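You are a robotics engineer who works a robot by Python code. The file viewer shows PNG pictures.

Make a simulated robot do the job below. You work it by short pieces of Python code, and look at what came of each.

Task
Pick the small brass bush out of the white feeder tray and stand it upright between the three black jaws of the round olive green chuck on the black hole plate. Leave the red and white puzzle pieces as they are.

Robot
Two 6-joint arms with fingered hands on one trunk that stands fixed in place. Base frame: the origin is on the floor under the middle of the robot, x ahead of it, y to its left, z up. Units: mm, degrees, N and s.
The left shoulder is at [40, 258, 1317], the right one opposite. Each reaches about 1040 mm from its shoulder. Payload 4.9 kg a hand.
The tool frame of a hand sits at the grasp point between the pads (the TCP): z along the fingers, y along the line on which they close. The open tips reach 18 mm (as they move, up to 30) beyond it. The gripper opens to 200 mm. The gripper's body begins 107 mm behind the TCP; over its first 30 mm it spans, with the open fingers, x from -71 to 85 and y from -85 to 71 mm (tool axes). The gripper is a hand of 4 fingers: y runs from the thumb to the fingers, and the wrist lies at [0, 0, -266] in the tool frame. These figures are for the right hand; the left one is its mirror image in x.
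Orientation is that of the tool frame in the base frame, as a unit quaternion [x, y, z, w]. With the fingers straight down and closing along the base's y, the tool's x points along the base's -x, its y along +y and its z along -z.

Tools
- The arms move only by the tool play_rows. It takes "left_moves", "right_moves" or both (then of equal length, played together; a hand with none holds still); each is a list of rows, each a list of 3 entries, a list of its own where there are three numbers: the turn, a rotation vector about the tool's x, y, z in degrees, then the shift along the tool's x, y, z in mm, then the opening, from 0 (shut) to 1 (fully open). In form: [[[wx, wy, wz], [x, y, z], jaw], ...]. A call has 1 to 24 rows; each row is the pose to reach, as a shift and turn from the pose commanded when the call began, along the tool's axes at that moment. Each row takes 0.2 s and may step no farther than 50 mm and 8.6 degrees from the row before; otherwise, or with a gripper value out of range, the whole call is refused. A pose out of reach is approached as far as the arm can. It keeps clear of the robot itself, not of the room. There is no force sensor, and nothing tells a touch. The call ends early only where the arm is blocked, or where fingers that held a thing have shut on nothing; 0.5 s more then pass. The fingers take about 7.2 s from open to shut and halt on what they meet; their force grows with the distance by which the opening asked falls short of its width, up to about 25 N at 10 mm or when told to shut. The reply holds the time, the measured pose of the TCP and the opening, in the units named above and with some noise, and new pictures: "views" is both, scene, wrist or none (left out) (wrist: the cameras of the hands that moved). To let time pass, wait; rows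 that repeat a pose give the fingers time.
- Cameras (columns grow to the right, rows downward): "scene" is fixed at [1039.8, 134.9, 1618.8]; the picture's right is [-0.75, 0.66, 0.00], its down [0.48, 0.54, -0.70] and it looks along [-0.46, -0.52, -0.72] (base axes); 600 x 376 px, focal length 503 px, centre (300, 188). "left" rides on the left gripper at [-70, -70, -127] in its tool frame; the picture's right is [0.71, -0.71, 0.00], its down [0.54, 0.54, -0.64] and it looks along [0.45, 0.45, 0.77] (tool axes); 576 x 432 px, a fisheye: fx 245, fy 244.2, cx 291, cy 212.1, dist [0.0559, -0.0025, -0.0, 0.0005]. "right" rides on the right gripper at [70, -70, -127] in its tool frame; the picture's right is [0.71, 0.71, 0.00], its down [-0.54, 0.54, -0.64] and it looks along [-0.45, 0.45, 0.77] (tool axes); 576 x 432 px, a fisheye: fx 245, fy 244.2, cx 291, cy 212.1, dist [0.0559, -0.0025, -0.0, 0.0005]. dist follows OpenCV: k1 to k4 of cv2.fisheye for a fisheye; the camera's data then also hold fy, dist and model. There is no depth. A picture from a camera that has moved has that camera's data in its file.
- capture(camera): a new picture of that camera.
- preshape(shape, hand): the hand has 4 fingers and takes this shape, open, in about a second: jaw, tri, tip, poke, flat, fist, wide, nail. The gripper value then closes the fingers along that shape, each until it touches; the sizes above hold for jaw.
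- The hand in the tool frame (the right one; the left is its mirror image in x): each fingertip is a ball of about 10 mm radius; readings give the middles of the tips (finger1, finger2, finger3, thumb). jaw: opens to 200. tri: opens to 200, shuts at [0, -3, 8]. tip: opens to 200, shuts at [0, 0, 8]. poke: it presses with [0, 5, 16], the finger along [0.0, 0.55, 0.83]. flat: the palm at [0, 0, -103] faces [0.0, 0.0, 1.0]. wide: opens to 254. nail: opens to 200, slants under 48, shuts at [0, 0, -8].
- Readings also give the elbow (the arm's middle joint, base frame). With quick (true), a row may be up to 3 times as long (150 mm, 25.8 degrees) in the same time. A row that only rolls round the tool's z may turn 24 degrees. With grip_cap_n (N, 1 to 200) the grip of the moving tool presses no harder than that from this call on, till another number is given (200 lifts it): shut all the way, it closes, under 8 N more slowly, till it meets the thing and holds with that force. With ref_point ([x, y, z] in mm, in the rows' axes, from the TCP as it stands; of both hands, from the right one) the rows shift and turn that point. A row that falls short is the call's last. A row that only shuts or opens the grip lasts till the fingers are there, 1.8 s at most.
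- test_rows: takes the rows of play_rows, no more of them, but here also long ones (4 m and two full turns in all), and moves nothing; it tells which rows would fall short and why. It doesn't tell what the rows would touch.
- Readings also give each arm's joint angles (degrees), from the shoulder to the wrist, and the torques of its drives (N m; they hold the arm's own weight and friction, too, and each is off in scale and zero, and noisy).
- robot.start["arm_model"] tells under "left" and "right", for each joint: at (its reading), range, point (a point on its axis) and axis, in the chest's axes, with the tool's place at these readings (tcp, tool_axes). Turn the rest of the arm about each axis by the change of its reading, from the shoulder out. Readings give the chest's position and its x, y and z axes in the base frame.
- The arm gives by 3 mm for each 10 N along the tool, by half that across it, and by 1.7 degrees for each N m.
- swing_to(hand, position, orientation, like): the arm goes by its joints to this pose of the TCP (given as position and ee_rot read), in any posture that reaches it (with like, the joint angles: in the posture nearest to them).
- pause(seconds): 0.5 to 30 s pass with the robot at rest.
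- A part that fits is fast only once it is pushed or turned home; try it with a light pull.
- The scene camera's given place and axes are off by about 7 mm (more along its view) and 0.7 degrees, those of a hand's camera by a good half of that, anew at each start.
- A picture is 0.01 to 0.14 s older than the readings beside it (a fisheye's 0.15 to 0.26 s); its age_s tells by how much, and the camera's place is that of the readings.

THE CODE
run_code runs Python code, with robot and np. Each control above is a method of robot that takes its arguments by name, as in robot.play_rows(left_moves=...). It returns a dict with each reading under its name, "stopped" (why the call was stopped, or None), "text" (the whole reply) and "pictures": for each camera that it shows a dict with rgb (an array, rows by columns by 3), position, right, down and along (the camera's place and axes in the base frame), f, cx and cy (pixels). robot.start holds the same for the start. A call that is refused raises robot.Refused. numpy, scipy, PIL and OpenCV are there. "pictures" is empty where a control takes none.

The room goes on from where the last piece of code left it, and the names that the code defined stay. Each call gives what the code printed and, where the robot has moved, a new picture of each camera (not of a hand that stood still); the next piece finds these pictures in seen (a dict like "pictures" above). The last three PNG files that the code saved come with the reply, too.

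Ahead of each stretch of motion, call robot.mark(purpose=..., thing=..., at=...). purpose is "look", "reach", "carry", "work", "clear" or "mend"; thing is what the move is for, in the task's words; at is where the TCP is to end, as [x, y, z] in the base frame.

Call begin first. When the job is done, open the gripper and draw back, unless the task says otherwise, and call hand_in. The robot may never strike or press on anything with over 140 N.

Request:
begin()

```text
The code runs in /workdir/runs/start0.
clock: 0.0
left_position: [738.3, 3.2, 1136.3]
left_ee_rot: [0.2, 0.98, 0.0, 0.0]
left_finger_gap: 199.7
left_shape: jaw
left_fingertips: [[-109.5, 0.7, 7.8], [0.6, 110.1, 8.7], [109.9, 0.3, 8.5], [0.5, -110.1, 8.3]]
left_joint angles: [75.2, -21.4, 0.0, 39.6, 60.5, -155.5, 151.6]
left_joint torques: [31.52, -3.2, 3.47, 12.27, -0.13, -0.44, -0.34]
left_elbow: [382.0, 120.4, 1263.1]
right_position: [487.5, -553.3, 1117.6]
right_ee_rot: [0.2, 0.98, 0.0, 0.001]
right_finger_gap: 199.7
right_shape: jaw
right_fingertips: [[109.1, 0.1, 7.5], [-0.1, 109.4, 8.2], [-109.4, 0.4, 8.5], [-0.2, -110.0, 7.4]]
right_joint angles: [-9.6, 115.2, 0.0, 101.3, -93.7, 90.3, 96.9]
right_joint torques: [21.86, 25.99, -0.07, -5.0, -0.09, -0.03, -0.04]
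right_elbow: [97.6, -595.9, 1468.4]
chest position: [-0.3, -0.2, 1316.0]
chest axes: [[1.0, 0.0, 0.0], [0.0, 1.0, 0.0], [0.0, 0.0, 1.0]]
at 0 s; pictures: scene, right, left
```

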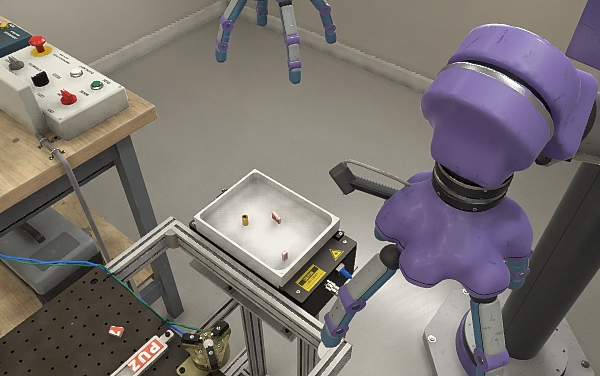

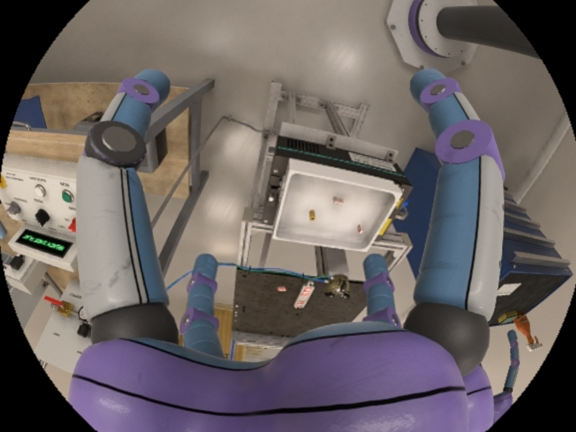

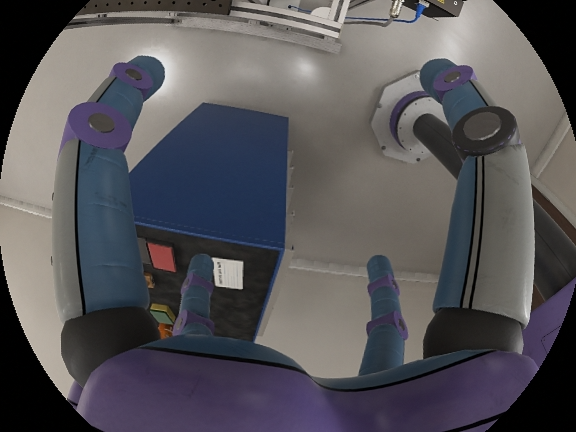

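```python
import numpy as np, cv2
from PIL import Image
S=robot.start
print(S.keys())
for k,p in S['pictures'].items():
    print(k,{a:b for a,b in p.items() if a!='rgb'})
print(S['arm_model'])
def zoom(p,box,s,name):
    im=Image.fromarray(p['rgb'] if isinstance(p,dict) else p).crop(box)
    im.resize((im.width*s,im.height*s),Image.BICUBIC).save(name)
zoom(S['pictures']['scene'],(160,150,380,376),5,'a.png')
zoom(S['pictures']['right'],(250,140,420,320),6,'b.png')
```

```text
dict_keys(['stopped', 'text', 'clock', 'left_position', 'left_ee_rot', 'left_finger_gap', 'left_shape', 'left_fingertips', 'left_joint angles', 'left_joint torques', 'left_elbow', 'right_position', 'right_ee_rot', 'right_finger_gap', 'right_shape', 'right_fingertips', 'right_joint angles', 'right_joint torques', 'right_elbow', 'chest position', 'chest axes', 'pictures', 'arm_model'])
scene {'position': array([1039.8,  134.9, 1618.8]), 'right': array([-0.7479,  0.6638,  0.    ]), 'down': array([ 0.4753,  0.5355, -0.6981]), 'along': array([-0.4634, -0.5221, -0.716 ]), 'f': 503.0, 'cx': 300.0, 'cy': 188.0, 'age_s': 0.074}
right {'position': array([ 394.9, -591.4, 1243.8]), 'right': array([-3.751e-01,  9.270e-01,  1.000e-04]), 'down': array([0.71  , 0.2872, 0.643 ]), 'along': array([ 0.596 ,  0.2413, -0.7659]), 'f': 245.0, 'cx': 291.0, 'cy': 212.1, 'fy': 244.2, 'dist': array([ 0.0559, -0.0025, -0.    ,  0.0005]), 'model': 'fisheye', 'age_s': 0.212}
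left {'position': array([ 774.6,  -88.4, 1262.8]), 'right': array([-9.278e-01, -3.730e-01, -1.000e-04]), 'down': array([-0.2859,  0.7112,  0.6422]), 'along': array([-0.2394,  0.5959, -0.7665]), 'f': 245.0, 'cx': 291.0, 'cy': 212.1, 'fy': 244.2, 'dist': array([ 0.0559, -0.0025, -0.    ,  0.0005]), 'model': 'fisheye', 'age_s': 0.199}
{'left': {'at': [75.15, -21.41, 0.0, 39.6, 60.55, -155.48, 151.6], 'range': [[-66.0, 170.0], [-23.0, 147.0], [0.0, 0.0], [2.0, 144.0], [-164.0, 164.0], [-164.0, 164.0], [-172.0, 172.0]], 'point': [[40.0, 181.6, 0.0], [40.0, 258.1, 0.0], [140.7, 217.2, -26.7], [384.2, 121.9, -57.3], [505.6, 78.4, -31.7], [737.4, 2.3, 85.2], [737.4, 2.3, 30.2]], 'axis': [[0.0, -1.0, 0.0], [0.2562, 0.0, 0.9666], [0.0, 0.0, 0.0], [-0.3529, -0.931, 0.0935], [-0.8567, 0.2813, -0.4323], [-0.8624, -0.0802, 0.4999], [-0.0003, -0.0001, 1.0]], 'slides': [False, False, False, False, False, False, False], 'tcp': [737.5, 2.3, -180.5], 'tool_axes': [[-0.9199, 0.3921, -0.0003], [0.3921, 0.9199, 0.0002], [0.0003, 0.0001, -1.0]]}, 'right': {'at': [-9.59, 115.21, 0.0, 101.34, -93.69, 90.32, 96.95], 'range': [[-66.0, 170.0], [-23.0, 147.0], [0.0, 0.0], [2.0, 144.0], [-164.0, 164.0], [-164.0, 164.0], [-172.0, 172.0]], 'point': [[40.0, -181.7, 0.0], [40.0, -258.1, 0.0], [48.0, -359.4, 47.0], [98.8, -595.7, 151.2], [228.7, -602.2, 132.3], [486.5, -554.0, 65.8], [486.5, -554.0, 10.8]], 'axis': [[0.0, -1.0, 0.0], [-0.986, 0.0, 0.1667], [0.0, 0.0, 0.0], [0.1508, 0.4259, 0.8921], [0.9528, 0.1779, -0.246], [0.2405, 0.8318, -0.5002], [0.0, 0.0, -1.0]], 'slides': [False, False, False, False, False, False, False], 'tcp': [486.5, -554.0, -199.9], 'tool_axes': [[-0.92, 0.3919, 0.0], [0.3919, 0.92, 0.0], [0.0, 0.0, -1.0]]}}
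at 0 s; pictures: a.png, b.png
```

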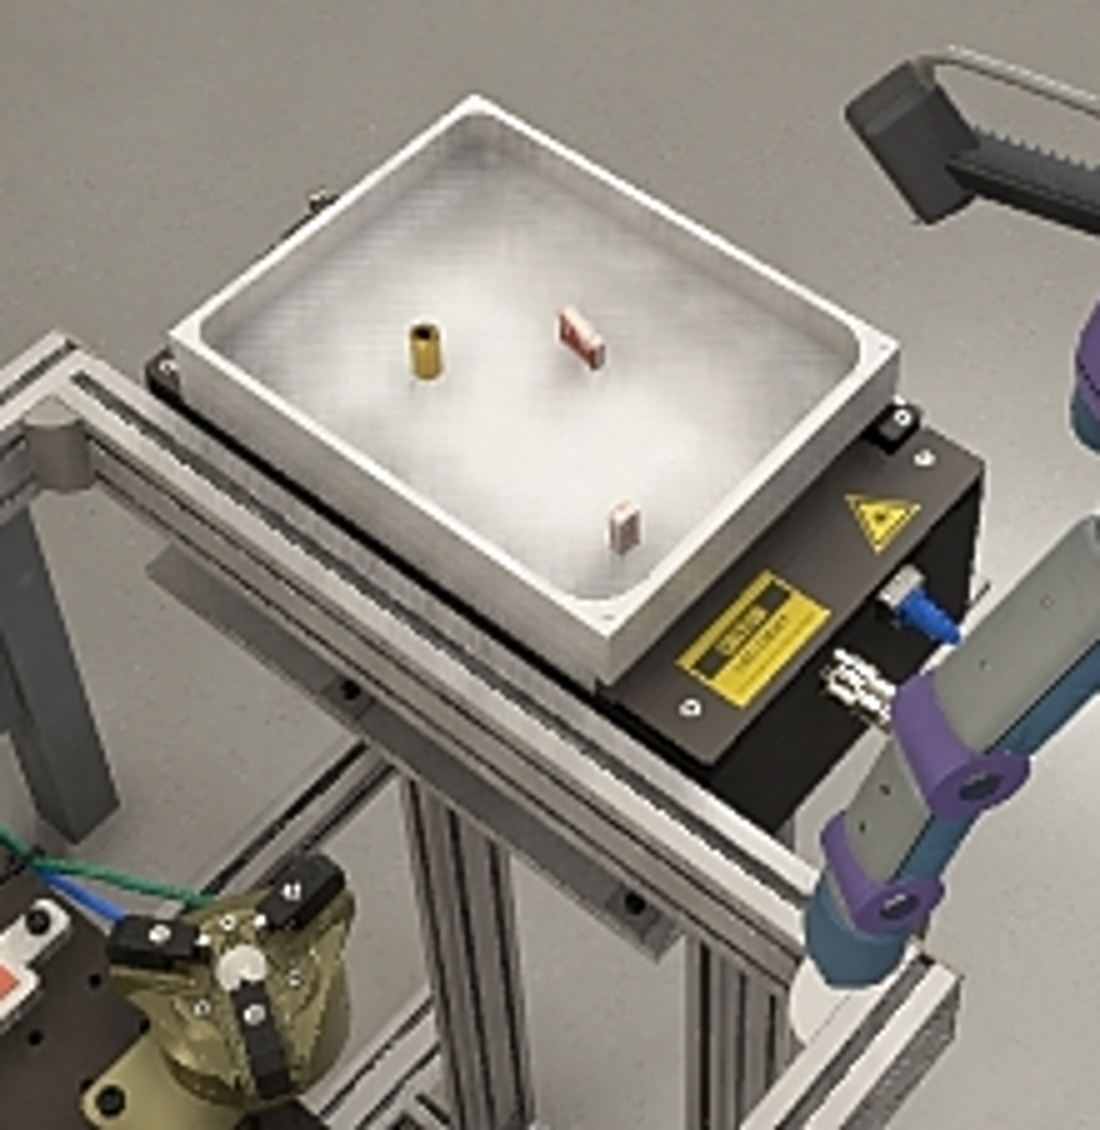

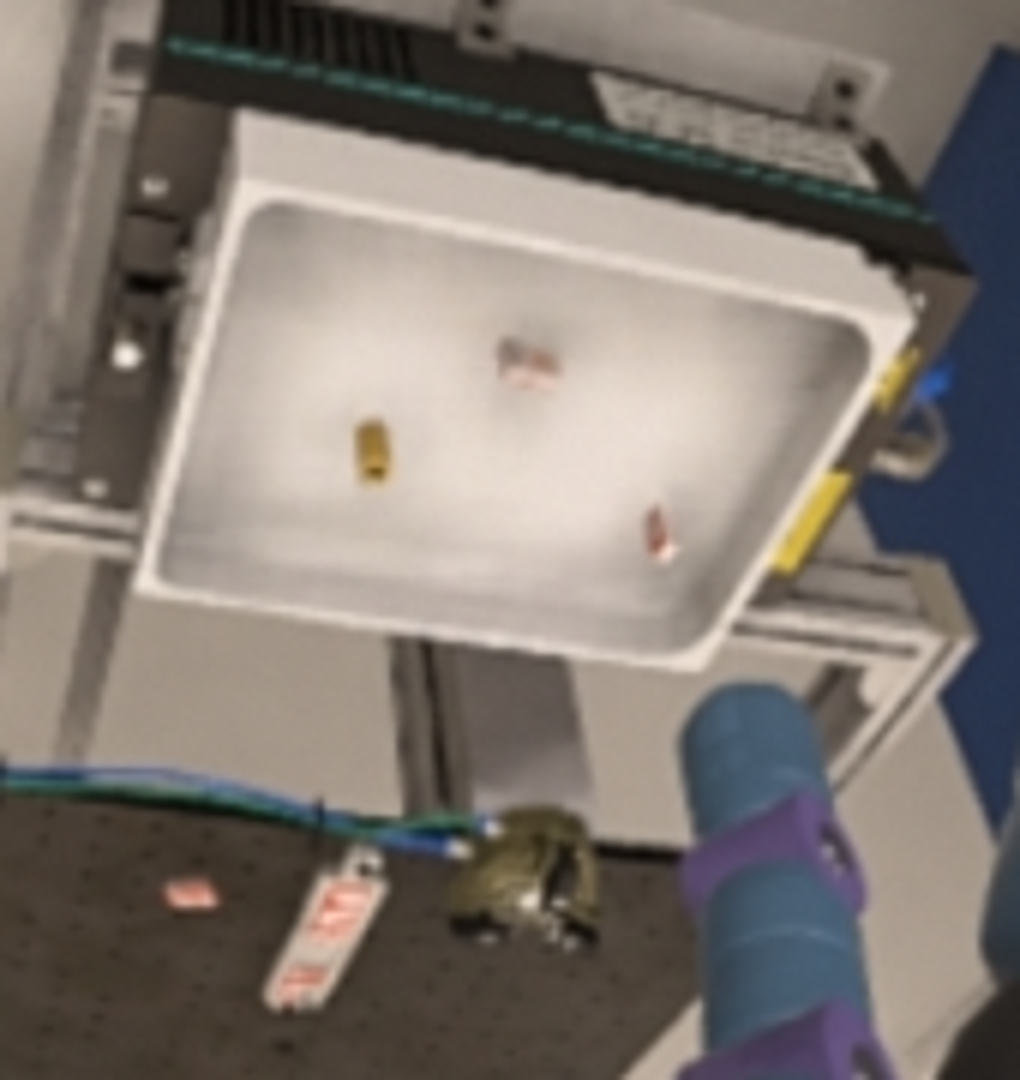

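```python
from scipy.spatial.transform import Rotation as Rot
def cap(cam,n=8):
    ps=[robot.capture(camera=cam)['pictures'][cam] for i in range(n)]
    p=dict(ps[-1]); p['rgb']=np.clip(np.mean([q['rgb'].astype(float) for q in ps],0)+.5,0,255).astype(np.uint8)
    for k in ['position','right','down','along']: p[k]=np.mean([q[k] for q in ps],0)
    return p
def ray(p,uv):
    u,v=uv
    if 'dist' in p:
        K=np.array([[p['f'],0,p['cx']],[0,p['fy'],p['cy']],[0,0,1.]])
        x,y=cv2.fisheye.undistortPoints(np.array([[[u,v]]],float),K,np.array(p['dist'],float))[0,0]
    else:
        x,y=(u-p['cx'])/p['f'],(v-p['cy'])/p['f']
    d=x*p['right']+y*p['down']+p['along']
    return np.array(p['position'],float),d/np.linalg.norm(d)
def proj(p,X):
    X=np.atleast_2d(X)-p['position']
    c=np.stack([X@p['right'],X@p['down'],X@p['along']],1)
    if 'dist' in p:
        r=np.hypot(c[:,0],c[:,1]); th=np.arctan2(r,c[:,2]); k=p['dist']
        td=th*(1+k[0]*th**2+k[1]*th**4+k[2]*th**6+k[3]*th**8)
        return np.stack([p['cx']+p['f']*td*c[:,0]/r,p['cy']+p['fy']*td*c[:,1]/r],1)
    return np.stack([p['cx']+p['f']*c[:,0]/c[:,2],p['cy']+p['f']*c[:,1]/c[:,2]],1)
def tri(*obs):
    A=np.zeros((3,3));b=np.zeros(3);rs=[ray(p,uv) for p,uv in obs]
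    for o,d in rs:
        M=np.eye(3)-np.outer(d,d);A+=M;b+=M@o
    X=np.linalg.solve(A,b)
    return X.round(1),[round(float(np.linalg.norm(np.cross(X-o,d))),1) for o,d in rs]
def onz(p,uv,z):
    o,d=ray(p,uv);return o+d*(z-o[2])/d[2]
s0=cap('scene');r0=cap('right');l0=cap('left')
A=lambda x,y:(160+x/5-.5,150+y/5-.5)
B=lambda x,y:(250+x/6-.5,140+y/6-.5)
for n,a,b in [('bushtop',(425,331),(375,474)),('bushmid',(426,352),(373,454)),('c1',(474,95),(238,184)),('c2',(168,334),(135,590)),('c3',(609,637),(703,668)),('c4',(899,346),(914,318)),('p1',(581,340),(529,365)),('p2',(624,528),(659,535)),('chuck',(240,965),(530,903))]:
    print(n,tri((s0,A(*a)),(r0,B(*b))))
zoom(s0,(170,310,240,376),14,'a.png')
zoom(r0,(315,265,360,305),20,'b.png')
zoom(s0,(225,200,295,270),14,'c.png')
```

```text
bushtop (array([ 686.9, -427.2,  868.8]), [0.5, 0.5])
bushmid (array([ 687.8, -426.8,  857.1]), [0.5, 0.5])
c1 (array([ 594.1, -514.4,  877. ]), [0.2, 0.2])
c2 (array([ 765.9, -486.9,  875.4]), [1.3, 1.3])
c3 (array([ 727.2, -265.2,  874.5]), [1.2, 1.2])
c4 (array([ 555.4, -293.9,  874.4]), [1.0, 1.0])
p1 (array([ 635.3, -393.2,  853.2]), [0.9, 0.9])
p2 (array([ 684.5, -309.1,  856.2]), [0.4, 0.4])
chuck (array([ 896.4, -246.7,  878. ]), [0.3, 0.3])
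at 0 s; pictures: a.png, b.png, c.png
```

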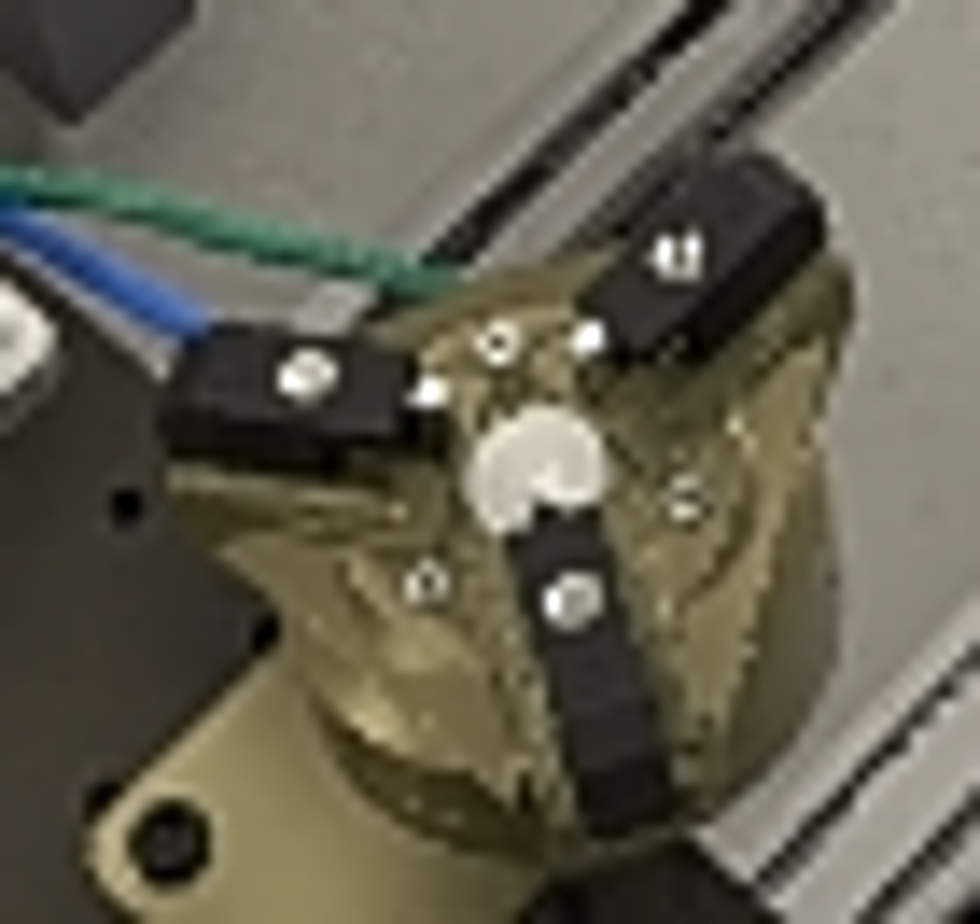

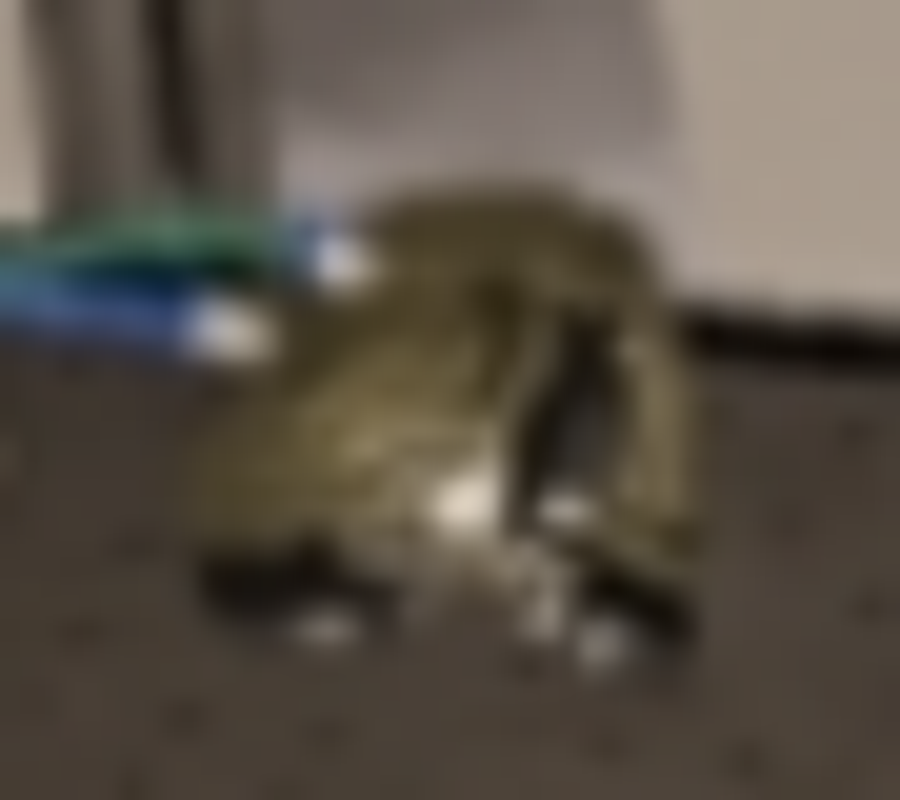

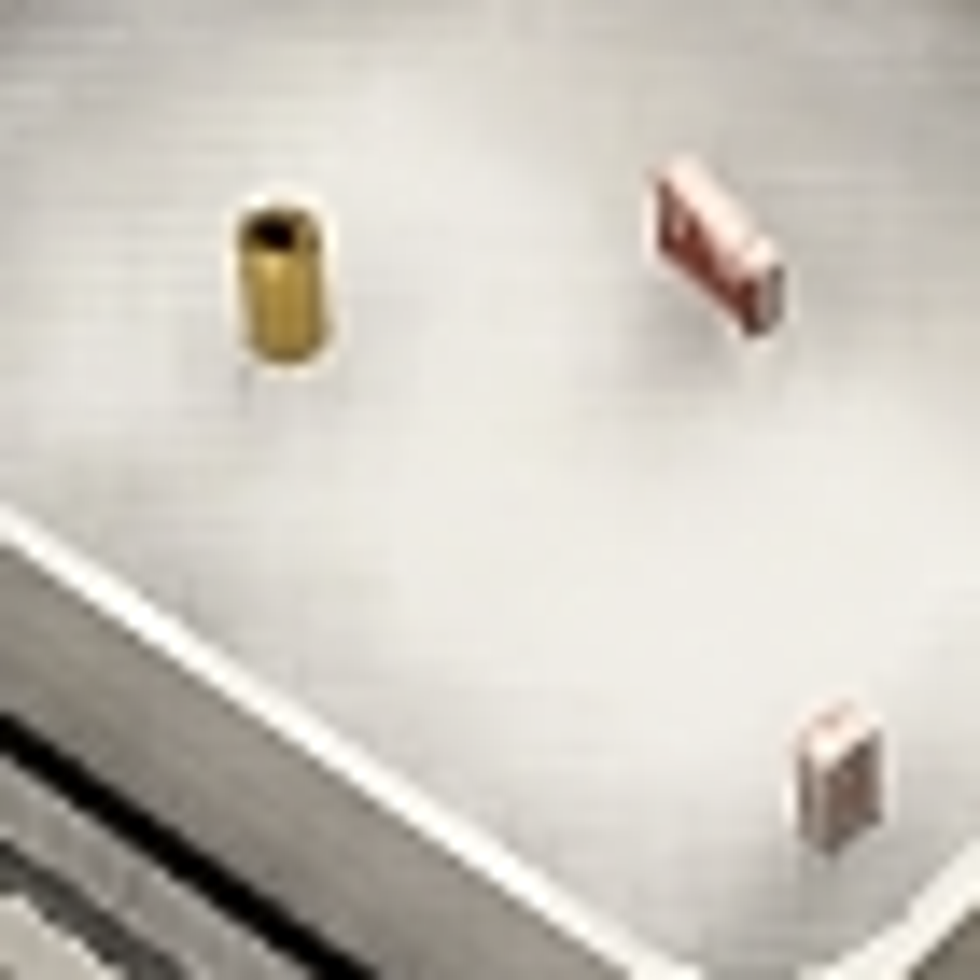

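```python
robot.mark(purpose="reach",thing="small brass bush",at=[687,-427,872])
r=robot.preshape(shape="tip",hand="right")
print(r['text'])
```

```text
clock: 0.9
left_position: [738.4, 3.2, 1136.2]
left_ee_rot: [0.2, 0.98, 0.0, 0.0]
left_finger_gap: 199.7
left_shape: jaw
left_fingertips: [[-109.5, 0.7, 7.8], [0.6, 110.1, 8.7], [109.9, 0.3, 8.5], [0.5, -110.1, 8.3]]
left_joint angles: [75.2, -21.4, 0.0, 39.6, 60.5, -155.5, 151.6]
left_joint torques: [31.7, -3.05, 3.26, 12.71, -0.01, -0.44, -0.34]
left_elbow: [382.0, 120.4, 1263.1]
right_position: [487.5, -553.3, 1117.7]
right_ee_rot: [0.2, 0.98, 0.0, 0.001]
right_finger_gap: 199.7
right_shape: tip
right_fingertips: [[143.1, 0.1, -11.9], [-0.1, 109.4, 8.2], [-143.3, 0.4, -11.9], [-0.2, -110.0, 7.4]]
right_joint angles: [-9.6, 115.2, 0.0, 101.3, -93.7, 90.3, 96.9]
right_joint torques: [21.33, 25.83, -0.25, -5.51, -0.03, -0.03, -0.08]
right_elbow: [97.6, -595.9, 1468.4]
chest position: [-0.3, -0.2, 1316.0]
chest axes: [[1.0, 0.0, 0.0], [0.0, 1.0, 0.0], [0.0, 0.0, 1.0]]
at 1 s; pictures: scene
```

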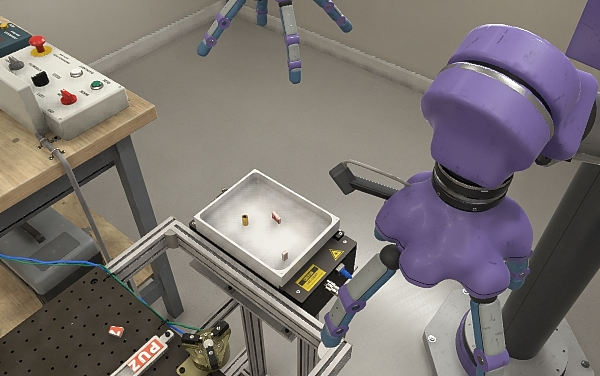

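```python
def pose(r,h='right'): return np.array(r[h+'_position'],float),Rot.from_quat(r[h+'_ee_rot'])
P0,R0=pose(r)
def ori(yaw,tilt):
    # fingers lean toward heading yaw by tilt; tool x points back/down
    return Rot.from_euler('z',yaw,degrees=True)*Rot.from_euler('y',-tilt,degrees=True)*Rot.from_quat([0,1,0,0])
def row(P0,R0,P,R,j):
    return [list(map(float,(R0.inv()*R).as_rotvec(degrees=True))),list(map(float,R0.inv().apply(np.array(P)-P0))),float(j)]
print(ori(0,25).as_matrix().round(2))
for t in [0,10,15,20,23,26,30]:
    R=ori(0,t);P=np.array([896,-247,897])-R.apply([0,0,8])
    q=robot.test_rows(right_moves=[row(P0,R0,P,R,0.5)])
    print(t,q['text'])
```

```text
[[-0.91  0.    0.42]
 [ 0.    1.    0.  ]
 [-0.42  0.   -0.91]]
0 right hand would fall short: row 1 (row 1: joint 2 at its end (1 is at the shoulder); short by 416.0 mm and 17.0 degrees; no clear posture reaches the last pose from here)
right fingertips at the last pose, as now bent (base frame): [[750.0, -248.0, 916.0], [895.0, -139.0, 896.0], [1040.0, -248.0, 915.0], [895.0, -358.0, 895.0]]
10 right hand would fall short: row 1 (row 1: joint 2 at its end (1 is at the shoulder); short by 407.0 mm and 19.0 degrees; no clear posture reaches the last pose from here; it does with the tool turned by [0.0, -30.0, 0.0] degrees about the base axes)
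right fingertips at the last pose, as now bent (base frame): [[748.0, -248.0, 890.0], [895.0, -139.0, 896.0], [1034.0, -248.0, 940.0], [895.0, -358.0, 895.0]]
15 right hand would fall short: row 1 (row 1: joint 2 at its end (1 is at the shoulder); short by 402.0 mm and 20.0 degrees; no clear posture reaches the last pose from here; it does with the tool turned by [0.0, -30.0, 0.0] degrees about the base axes)
right fingertips at the last pose, as now bent (base frame): [[749.0, -248.0, 878.0], [895.0, -139.0, 896.0], [1030.0, -248.0, 952.0], [895.0, -358.0, 896.0]]
20 right hand would fall short: row 1 (row 1: joint 2 at its end (1 is at the shoulder); short by 396.0 mm and 21.0 degrees; no clear posture reaches the last pose from here; it does with the tool turned by [0.0, -30.0, 0.0] degrees about the base axes)
right fingertips at the last pose, as now bent (base frame): [[751.0, -248.0, 865.0], [895.0, -139.0, 896.0], [1024.0, -248.0, 964.0], [895.0, -358.0, 895.0]]
23 right hand would fall short: row 1 (row 1: joint 2 at its end (1 is at the shoulder); short by 392.0 mm and 23.0 degrees; another posture of the arm reaches the last pose)
right fingertips at the last pose, as now bent (base frame): [[753.0, -248.0, 858.0], [895.0, -139.0, 896.0], [1020.0, -248.0, 970.0], [895.0, -358.0, 895.0]]
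26 right hand would fall short: row 1 (row 1: joint 2 at its end (1 is at the shoulder); short by 388.0 mm and 24.0 degrees; another posture of the arm reaches the last pose)
right fingertips at the last pose, as now bent (base frame): [[755.0, -248.0, 850.0], [895.0, -139.0, 896.0], [1016.0, -248.0, 977.0], [895.0, -358.0, 895.0]]
30 right hand would fall short: row 1 (row 1: joint 2 at its end (1 is at the shoulder); short by 384.0 mm and 26.0 degrees; another posture of the arm reaches the last pose)
right fingertips at the last pose, as now bent (base frame): [[759.0, -248.0, 841.0], [895.0, -139.0, 896.0], [1010.0, -248.0, 985.0], [895.0, -358.0, 896.0]]
at 1 s; pictures: scene
```

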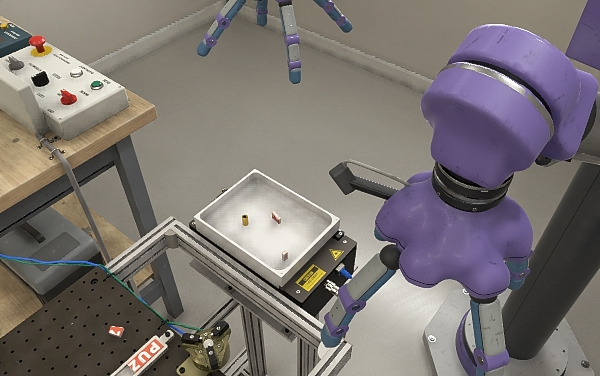

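```python
r0b=cap('right')
zoom(r0b,(225,190,435,335),6,'a.png')
zoom(s0,(80,200,370,376),5,'b.png')
zoom(l0,(60,0,480,70),3,'c.png')
```

```text
at 1 s; pictures: a.png, b.png, c.png
```

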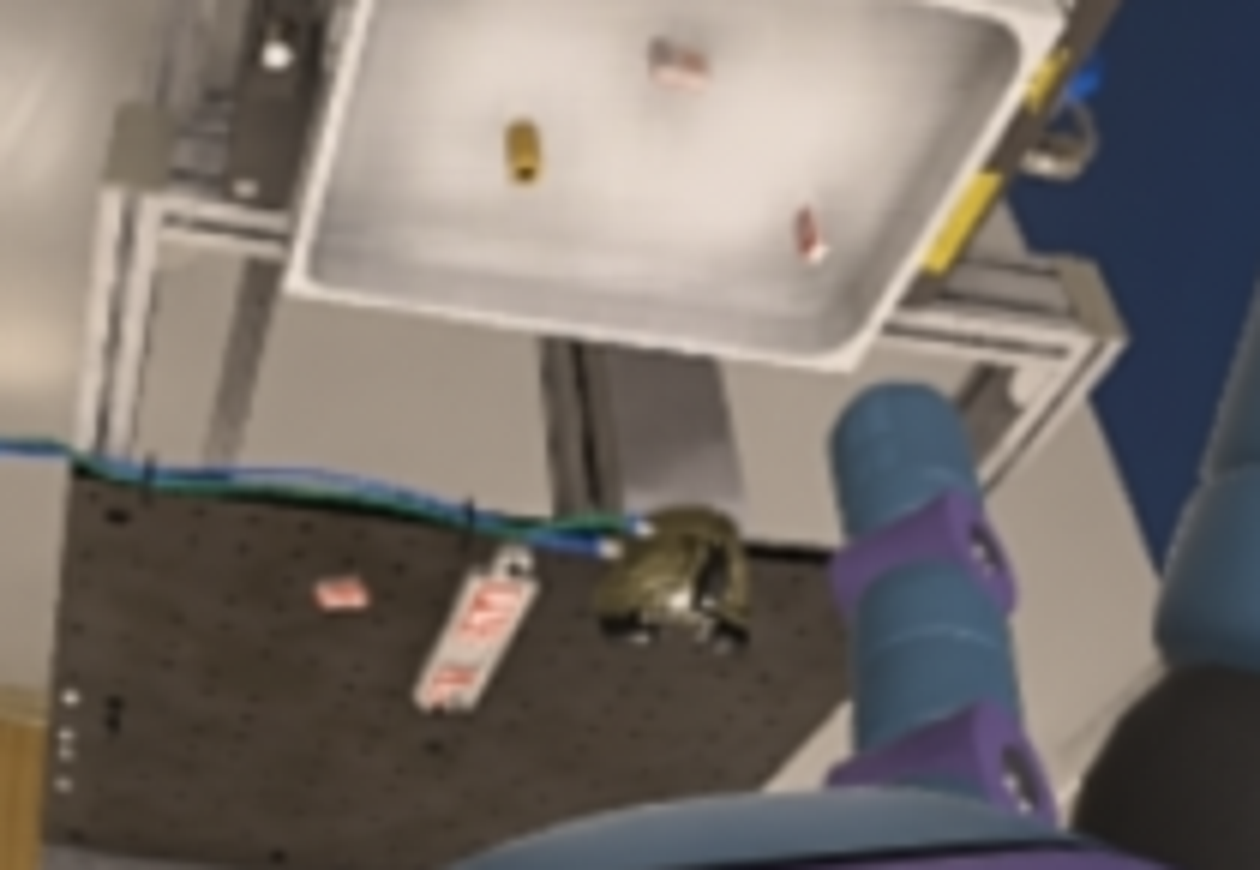

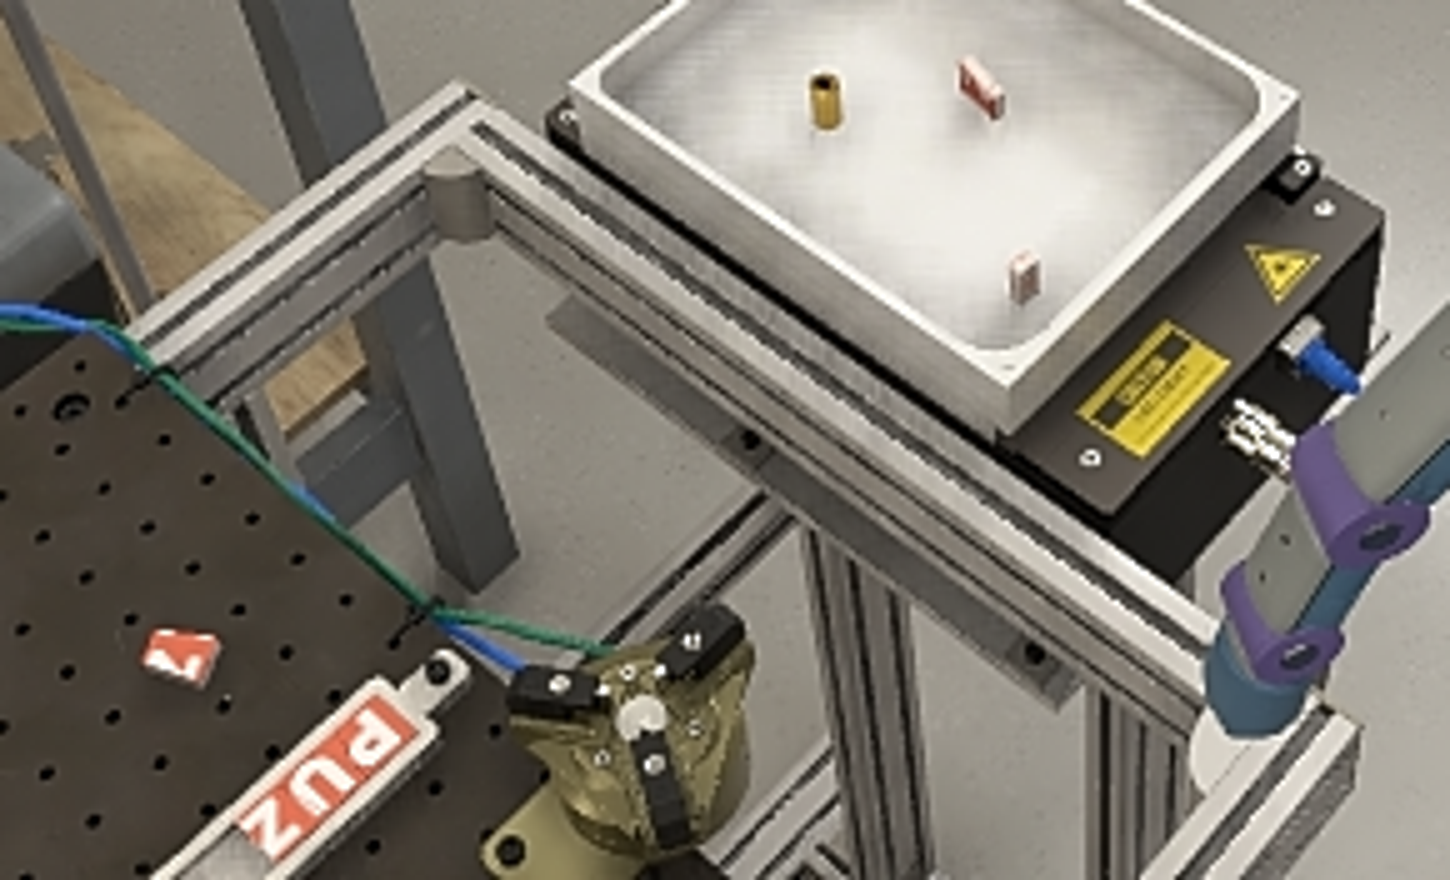

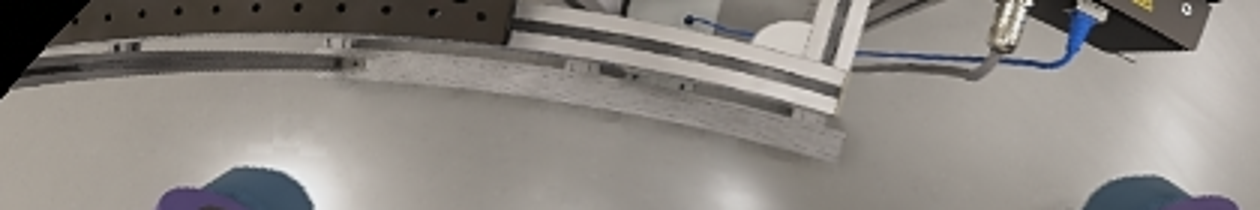

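```python
A=lambda x,y:(80+x/5-.5,200+y/5-.5)
B=lambda x,y:(225+x/6-.5,190+y/6-.5)
for n,a,b in [('frameR',(458,78),(103,190)),('frameL',(1360,730),(1127,340)),('piece',(182,652),(342,597)),('screw',(438,668),(515,568)),('platescrew',(70,406),(117,515)),('fscrew',(567,118),(245,188))]:
    print(n,tri((s0,A(*a)),(r0b,B(*b))))
A=lambda x,y:(170+x/14-.5,310+y/14-.5)
B=lambda x,y:(315+x/20-.5,265+y/20-.5)
for n,a,b in [('j1',(305,373),(325,628)),('j2',(678,255),(565,510)),('j3',(572,598),(603,645))]:
    print(n,tri((s0,A(*a)),(r0,B(*b))))
M=S['arm_model']['right'];CH=np.array([0,0,1317.])
def fk(q):
    T=np.eye(4);el=None
    for i in range(7):
        a=np.array(M['axis'][i],float)
        if i==3: el=T[:3,:3]@np.array(M['point'][3])+T[:3,3]+CH
        if not a.any(): continue
        a/=np.linalg.norm(a);p=np.array(M['point'][i])
        Ri=Rot.from_rotvec(a*np.radians(q[i]-M['at'][i])).as_matrix()
        Ti=np.eye(4);Ti[:3,:3]=Ri;Ti[:3,3]=p-Ri@p;T=T@Ti
    return T[:3,:3]@np.array(M['tcp'])+T[:3,3]+CH,Rot.from_matrix(T[:3,:3]@np.array(M['tool_axes']).T),el
from scipy.optimize import least_squares
idx=[0,1,3,4,5,6];rg=np.array(M['range'])[idx]
def ik(P,R,q0):
    def full(x):
        q=np.zeros(7);q[idx]=x;return q
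    def f(x):
        p,r_,_=fk(full(x));return np.r_[p-P,(r_*R.inv()).as_rotvec()*300]
    s=least_squares(f,np.clip(np.array(q0,float)[idx],rg[:,0]+.01,rg[:,1]-.01),bounds=(rg[:,0],rg[:,1]))
    return full(s.x),np.linalg.norm(s.fun)
def allik(P,R,n=30):
    out=[];g=np.random.default_rng(0)
    for i in range(n):
        q0=np.zeros(7);q0[idx]=g.uniform(rg[:,0],rg[:,1])
        q,e=ik(P,R,q0)
        if e<.5 and not any(np.abs(q-o).max()<2 for o in out): out.append(q)
    return out
for n,X,R in [('start',P0+R0.apply([0,0,8]),R0),('bush',[687,-427,864],ori(0,26)),('chuck',[896,-247,897],ori(0,26))]:
    print(n)
    for q in allik(np.array(X)-R.apply([0,0,8]),R): print('  ',q.round(0),fk(q)[2].round(0))
```

```text
frameR (array([ 782.9, -556.7,  832.6]), [0.4, 0.4])
frameL (array([ 707.9, -106.9,  827.9]), [1.0, 1.0])
piece (array([ 992.2, -381.5,  848.9]), [1.4, 1.4])
screw (array([ 931.2, -316.4,  853.1]), [2.1, 2.1])
platescrew (array([ 975.9, -501.8,  843.6]), [1.8, 1.8])
fscrew (array([ 761. , -507. ,  833.5]), [1.1, 1.1])
j1 (array([ 911.5, -264. ,  892.7]), [1.4, 1.4])
j2 (array([ 872.1, -248.3,  893.1]), [1.1, 1.1])
j3 (array([ 904.2, -222.5,  892. ]), [1.4, 1.4])
start
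   [-10. 116.   0. 101. 140. -90. -30.] [ 100. -595. 1470.]
   [-10. 116.   0. 101. -93.  90.  97.] [ 100. -595. 1470.]
bush
   [  19.   25.    0.   90.   56. -100.  -59.] [ 182. -414. 1007.]
chuck
   [ 59.  -1.   0.  34. 157.  79.  68.] [ 377. -252. 1154.]
   [ 59.  -1.   0.  34.  22. -79. -67.] [ 377. -252. 1154.]
at 1 s; pictures: none, as the robot has not moved
```

```python
A=lambda x,y:(160+x/5-.5,150+y/5-.5)
B=lambda x,y:(250+x/6-.5,140+y/6-.5)
n_=np.array([.985,.173,0])
for n,a,b in [('bodycorner',(984,468),(972,275)),('screw',(924,457),(917,298))]:
    X,e=tri((s0,A(*a)),(r0,B(*b)));print(n,X,e,(X-[687,-427,0])@n_)
zoom(r0b,(0,0,576,432),2,'a.png')
qs=np.array(r['right_joint angles'])
for yaw,z in [(9,1000),(9,865)]:
  R=ori(yaw,26);P=np.array([687,-427,z])-R.apply([0,0,8])
  for q in allik(P,R):
    print('target',z,q.round(0))
    if z>900:
      for s in np.linspace(0,1,9):
        p,rr,el=fk(qs+(q-qs)*s);print('   ',p.round(0),rr.apply([0,0,1]).round(2),el.round(0))
for yaw in [0,5,9]:
  for t in [23,24,25,26,28]:
    R=ori(yaw,t);P=np.array([896,-245,899])-R.apply([0,0,8])
    q,e=ik(P,R,[59,-1,0,34,22,-79,-67]);print(yaw,t,q.round(0),round(e,1),(P+R.apply([143,0,-12])).round(0))
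```

```text
bodycorner [ 548.4 -250.8  832.8] [0.5, 0.5] -106.03840000000002
screw [ 564.1 -268.1  836.8] [1.0, 1.0] -93.56679999999997
target 1000 [  28.   31.    0.   96.   76. -120.  -53.]
    [ 487. -554. 1117.] [ 0. -0. -1.] [  99. -596. 1468.]
    [ 586. -479. 1144.] [ 0.41  0.38 -0.83] [  81. -619. 1408.]
    [ 673. -457. 1235.] [ 0.76  0.51 -0.4 ] [  73. -630. 1344.]
    [ 724. -514. 1323.] [0.95 0.32 0.03] [  76. -629. 1278.]
    [ 742. -611. 1337.] [ 0.98 -0.08  0.19] [  90. -615. 1215.]
    [ 741. -676. 1263.] [ 0.92 -0.4  -0.01] [ 114. -589. 1158.]
    [ 732. -657. 1144.] [ 0.8  -0.45 -0.39] [ 145. -552. 1110.]
    [ 714. -558. 1048.] [ 0.64 -0.23 -0.73] [ 182. -505. 1074.]
    [ 684. -428. 1007.] [ 0.43  0.07 -0.9 ] [ 220. -450. 1051.]
target 865 [ 19.  27.   0.  89.  61. -99. -69.]
0 23 [ 65.  -1.   0.  24.  21. -78. -67.] 0.0 [ 757. -245.  862.]
0 24 [ 63.  -1.   0.  28.  22. -79. -67.] 0.0 [ 757. -245.  859.]
0 25 [ 61.  -1.   0.  32.  22. -80. -66.] 0.0 [ 758. -245.  857.]
0 26 [ 59.  -1.   0.  34.  22. -80. -66.] 0.0 [ 759. -245.  854.]
0 28 [ 56.  -1.   0.  39.  22. -80. -67.] 0.0 [ 760. -245.  850.]
5 23 [ 65.  -0.   0.  24.  24. -78. -73.] 0.0 [ 757. -257.  862.]
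5 24 [ 63.  -0.   0.  28.  24. -79. -73.] 0.0 [ 758. -257.  859.]
5 25 [ 61.  -0.   0.  31.  25. -80. -73.] 0.0 [ 758. -257.  857.]
5 26 [ 59.  -0.   0.  34.  25. -80. -73.] 0.0 [ 759. -257.  854.]
5 28 [ 56.  -0.   0.  39.  25. -80. -73.] 0.0 [ 761. -257.  850.]
9 23 [ 66.   0.   0.  23.  26. -78. -78.] 0.0 [ 758. -267.  862.]
9 24 [ 63.   0.   0.  27.  27. -79. -78.] 0.0 [ 759. -267.  859.]
9 25 [ 61.   0.   0.  31.  27. -80. -78.] 0.0 [ 760. -267.  857.]
9 26 [ 60.   0.   0.  33.  27. -80. -77.] 0.0 [ 760. -266.  854.]
9 28 [ 57.   1.   0.  38.  28. -80. -78.] 0.0 [ 762. -266.  850.]
at 1 s; pictures: a.png
```

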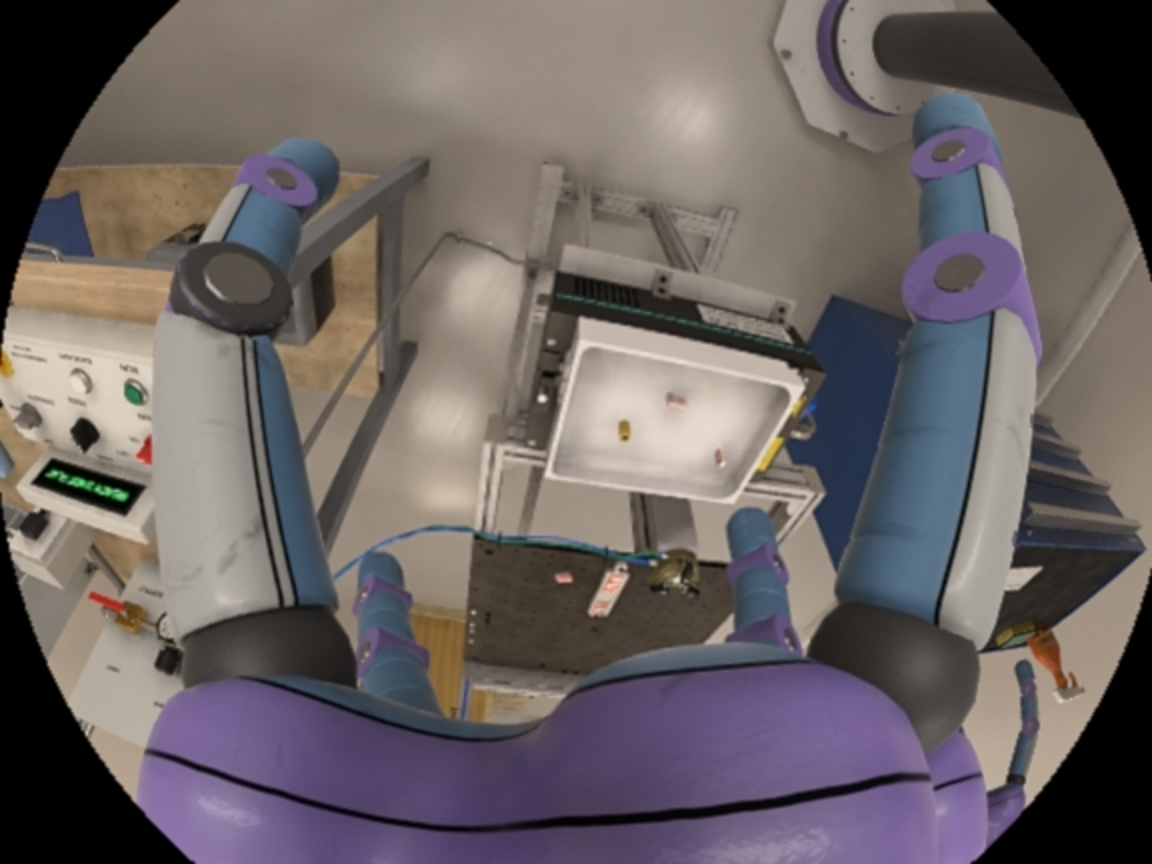

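```python
print('green button',tri((s0,(96.5,84.5)),(r0b,(67,196))))
print('white button',tri((s0,(76,72.5)),(r0b,(39,191))))
def onplane(p,uv,X0,n):
    o,d=ray(p,uv);return o+d*((X0-o)@n)/(d@n)
for uv in [(915,125),(920,200),(905,285),(880,440),(840,590),(990,110),(1015,200),(1040,330),(1030,500)]:
    X=onplane(r0b,(uv[0]/2,uv[1]/2),P0,R0.apply([0,1,0]));t=R0.inv().apply(X-P0)
    print(uv,t.round(0),ori(0,25).apply(t-[0,0,8]).round(0))
for t in r['right_fingertips']: print(t,(proj(r0b,P0+R0.apply(t))*2).round(0))
```

```text
green button (array([ 740.5, -907.4,  956.3]), [0.3, 0.3])
white button (array([ 754.4, -987.4,  957.3]), [1.3, 1.3])
(915, 125) [138.   0.  15.] [-122.    0.  -64.]
(920, 200) [114.  -0. -19.] [-115.   -0.  -24.]
(905, 285) [ 94.   0. -41.] [-106.    0.    5.]
(880, 440) [ 71.   0. -71.] [-97.   0.  42.]
(840, 590) [ 54.  -0. -92.] [-91.  -0.  68.]
(990, 110) [152.   0.  -5.] [-144.    0.  -53.]
(1015, 200) [126.  -0. -41.] [-135.   -0.   -9.]
(1040, 330) [105.   0. -71.] [-128.    0.   28.]
(1030, 500) [ 85.   0. -95.] [-120.    0.   57.]
[143.1, 0.1, -11.9] [[984. 132.]]
[-0.1, 109.4, 8.2] [[749. 531.]]
[-143.3, 0.4, -11.9] [[374. 591.]]
[-0.2, -110.0, 7.4] [[309. 182.]]
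at 1 s; pictures: none, as the robot has not moved
```

```python
for yaw in [60,75,85,90,95,100,110]:
  for z in [865,990]:
    R=ori(yaw,24);P=np.array([687,-427,z])-R.apply([0,0,8])
    print(yaw,z,[list(q.round(0).astype(int).tolist()) for q in allik(P,R,20)])
m_=np.array([-.173,.985,0]);Bx=np.array([687,-427,0])
for nme,uv,z in [('body near right',(148,92),833),('body far right',(72,500),833),('body mid',(105,300),833),('knob',(126,353),850),('clamp',(120,255),845),('clamp2',(115,320),845),('lowplate',(115,55),730)]:
    X=onz(r0,B(*uv),z);print(nme,X.round(0),round((X-Bx)@n_),round((X-Bx)@m_))
X,e=tri((s0,A(318,198)),(r0,B(126,353)));print(X,e,(X-Bx)@n_,(X-Bx)@m_)
zoom(r0b,(235,110,315,245),9,'a.png')
```

```text
60 865 [[33, 28, 0, 67, 85, -115, -120]]
60 990 [[39, 31, 0, 75, 99, -134, -101]]
75 865 [[39, 27, 0, 58, 87, -122, -133]]
75 990 [[45, 29, 0, 66, 104, -143, -112]]
85 865 [[44, 26, 0, 51, 87, -126, -143]]
85 990 [[49, 28, 0, 60, 164, 149, -61], [49, 28, 0, 60, 106, -149, -118]]
90 865 [[46, 25, 0, 47, 86, -128, -148]]
90 990 [[51, 27, 0, 57, 159, 152, -69], [51, 27, 0, 57, 107, -152, -122]]
95 865 [[49, 24, 0, 43, 85, -129, -153]]
95 990 [[53, 26, 0, 54, 155, 156, -78], [53, 26, 0, 54, 108, -156, -125]]
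100 865 [[52, 23, 0, 38, 83, -130, -158]]
100 990 [[55, 25, 0, 50, 150, 158, -87], [55, 25, 0, 50, 108, -158, -128]]
110 865 [[59, 22, 0, 27, 164, 129, -84], [59, 22, 0, 27, 76, -129, -171]]
110 990 [[60, 23, 0, 43, 140, 163, -103], [60, 23, 0, 43, 107, -163, -136]]
body near right [ 597. -543.  833.] -108 -99
body far right [ 770. -512.  833.] 67 -98
body mid [ 677. -530.  833.] -28 -100
knob [ 683. -519.  850.] -20 -90
clamp [ 650. -533.  845.] -55 -98
clamp2 [ 675. -526.  845.] -29 -96
lowplate [ 638. -548.  730.] -70 -111
[ 673.4 -521.2  862.9] [0.4, 0.4] -29.692600000000027 -90.43420000000005
at 1 s; pictures: a.png
```

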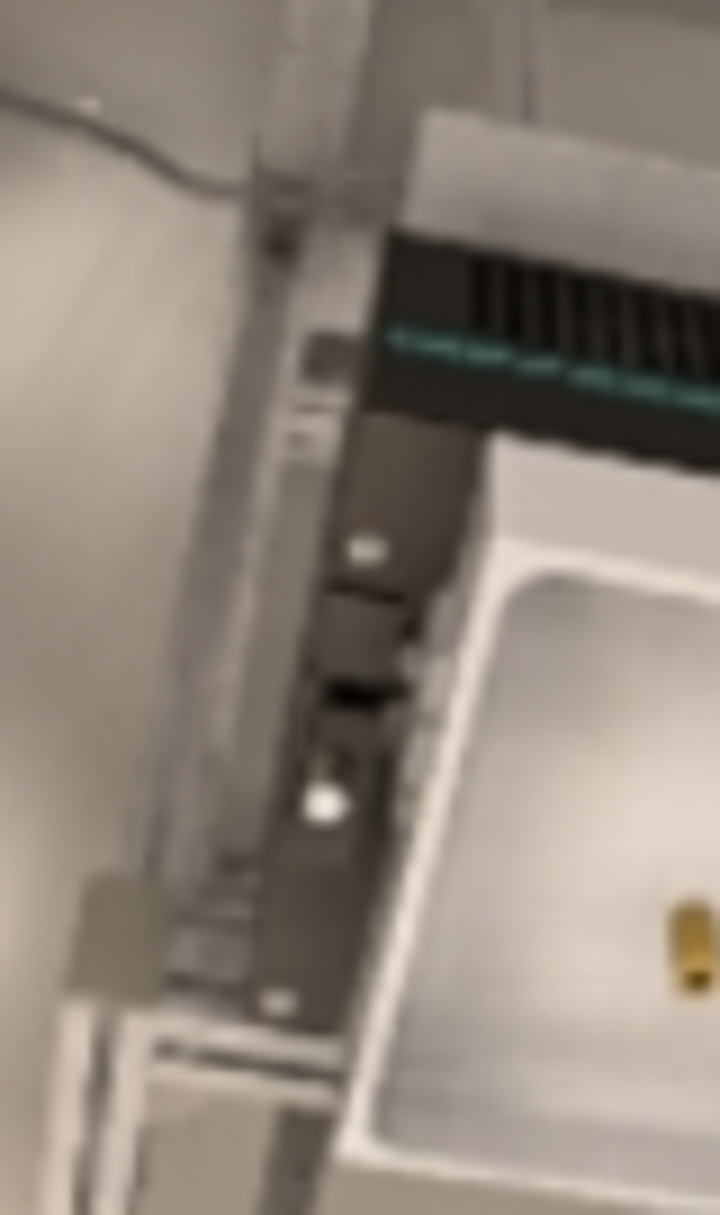

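```python
LEAN=25
R=ori(35,LEAN);P=np.array([680,-440,1030])-R.apply([0,0,8])
q,e=ik(P,R,[28,31,0,96,76,-120,-53]);print(q.round(0),e)
for s in np.linspace(0,1,9):
    p,rr,el=fk(qs+(q-qs)*s);print('   ',p.round(0),rr.apply([0,0,1]).round(2),el.round(0))
robot.mark(purpose="reach",thing="small brass bush",at=[687,-430,872])
try:
    r=robot.swing_to(hand="right",position=P.tolist(),orientation=R.as_quat().tolist(),like=q.tolist())
    print(r['text']);Pc,Rc=P,R
except robot.Refused as ex: print('refused',ex)
```

```text
[  34.   36.    0.   88.   95. -127.  -76.] 2.335323705372661e-13
    [ 487. -554. 1117.] [ 0. -0. -1.] [  99. -596. 1468.]
    [ 593. -482. 1160.] [ 0.44  0.39 -0.81] [  80. -618. 1413.]
    [ 683. -476. 1270.] [ 0.8   0.49 -0.34] [  72. -630. 1353.]
    [ 729. -557. 1364.] [0.97 0.24 0.09] [  76. -630. 1292.]
    [ 738. -671. 1366.] [ 0.96 -0.19  0.18] [  92. -620. 1234.]
    [ 733. -734. 1273.] [ 0.88 -0.47 -0.1 ] [ 118. -599. 1182.]
    [ 725. -695. 1146.] [ 0.76 -0.4  -0.51] [ 152. -567. 1138.]
    [ 707. -576. 1060.] [ 0.58 -0.09 -0.81] [ 193. -527. 1106.]
    [ 677. -442. 1037.] [ 0.35  0.24 -0.91] [ 236. -479. 1087.]
clock: 9.1
left_position: [738.3, 3.1, 1136.3]
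left_ee_rot: [0.2, 0.98, 0.0, 0.0]
left_finger_gap: 199.8
left_shape: jaw
left_fingertips: [[-109.5, 0.7, 7.8], [0.6, 110.1, 8.7], [109.9, 0.3, 8.5], [0.5, -110.1, 8.3]]
left_joint angles: [75.1, -21.4, 0.0, 39.6, 60.6, -155.5, 151.6]
left_joint torques: [31.57, -2.33, 3.54, 12.74, -0.15, -0.38, -0.25]
left_elbow: [382.0, 120.4, 1263.1]
right_position: [678.3, -442.0, 1038.0]
right_ee_rot: [-0.293, 0.931, 0.066, 0.207]
right_finger_gap: 199.8
right_shape: tip
right_fingertips: [[146.7, -0.3, -11.7], [-0.1, 109.4, 8.2], [-145.2, 0.2, -13.5], [-0.2, -110.0, 7.4]]
right_joint angles: [34.1, 36.3, 0.0, 88.1, 95.3, -126.7, -75.7]
right_joint torques: [34.56, 16.37, 0.45, 7.86, 0.33, 0.37, -0.19]
right_elbow: [236.5, -477.5, 1087.2]
chest position: [-0.4, -0.3, 1316.0]
chest axes: [[1.0, 0.0, 0.0], [0.0, 1.0, 0.0001], [0.0, -0.0001, 1.0]]
at 9 s; pictures: scene, right
```

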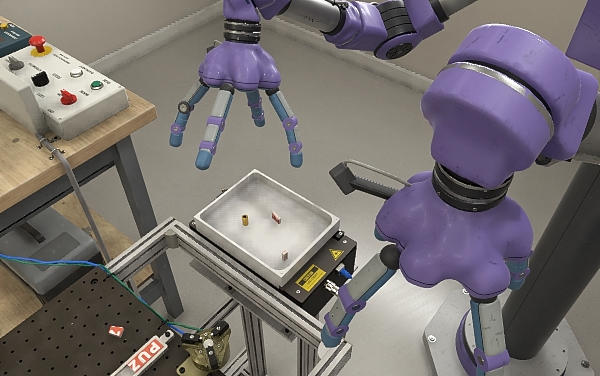

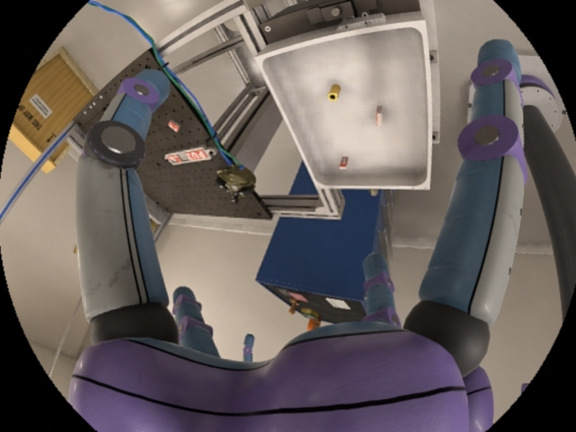

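```python
r1=cap('right');s1=cap('scene')
zoom(r1,(314,72,354,112),20,'a.png')
zoom(r1,(205,155,265,210),16,'b.png')
zoom(r0b,(292,195,332,235),20,'c.png')
```

```text
at 9 s; pictures: a.png, b.png, c.png
```

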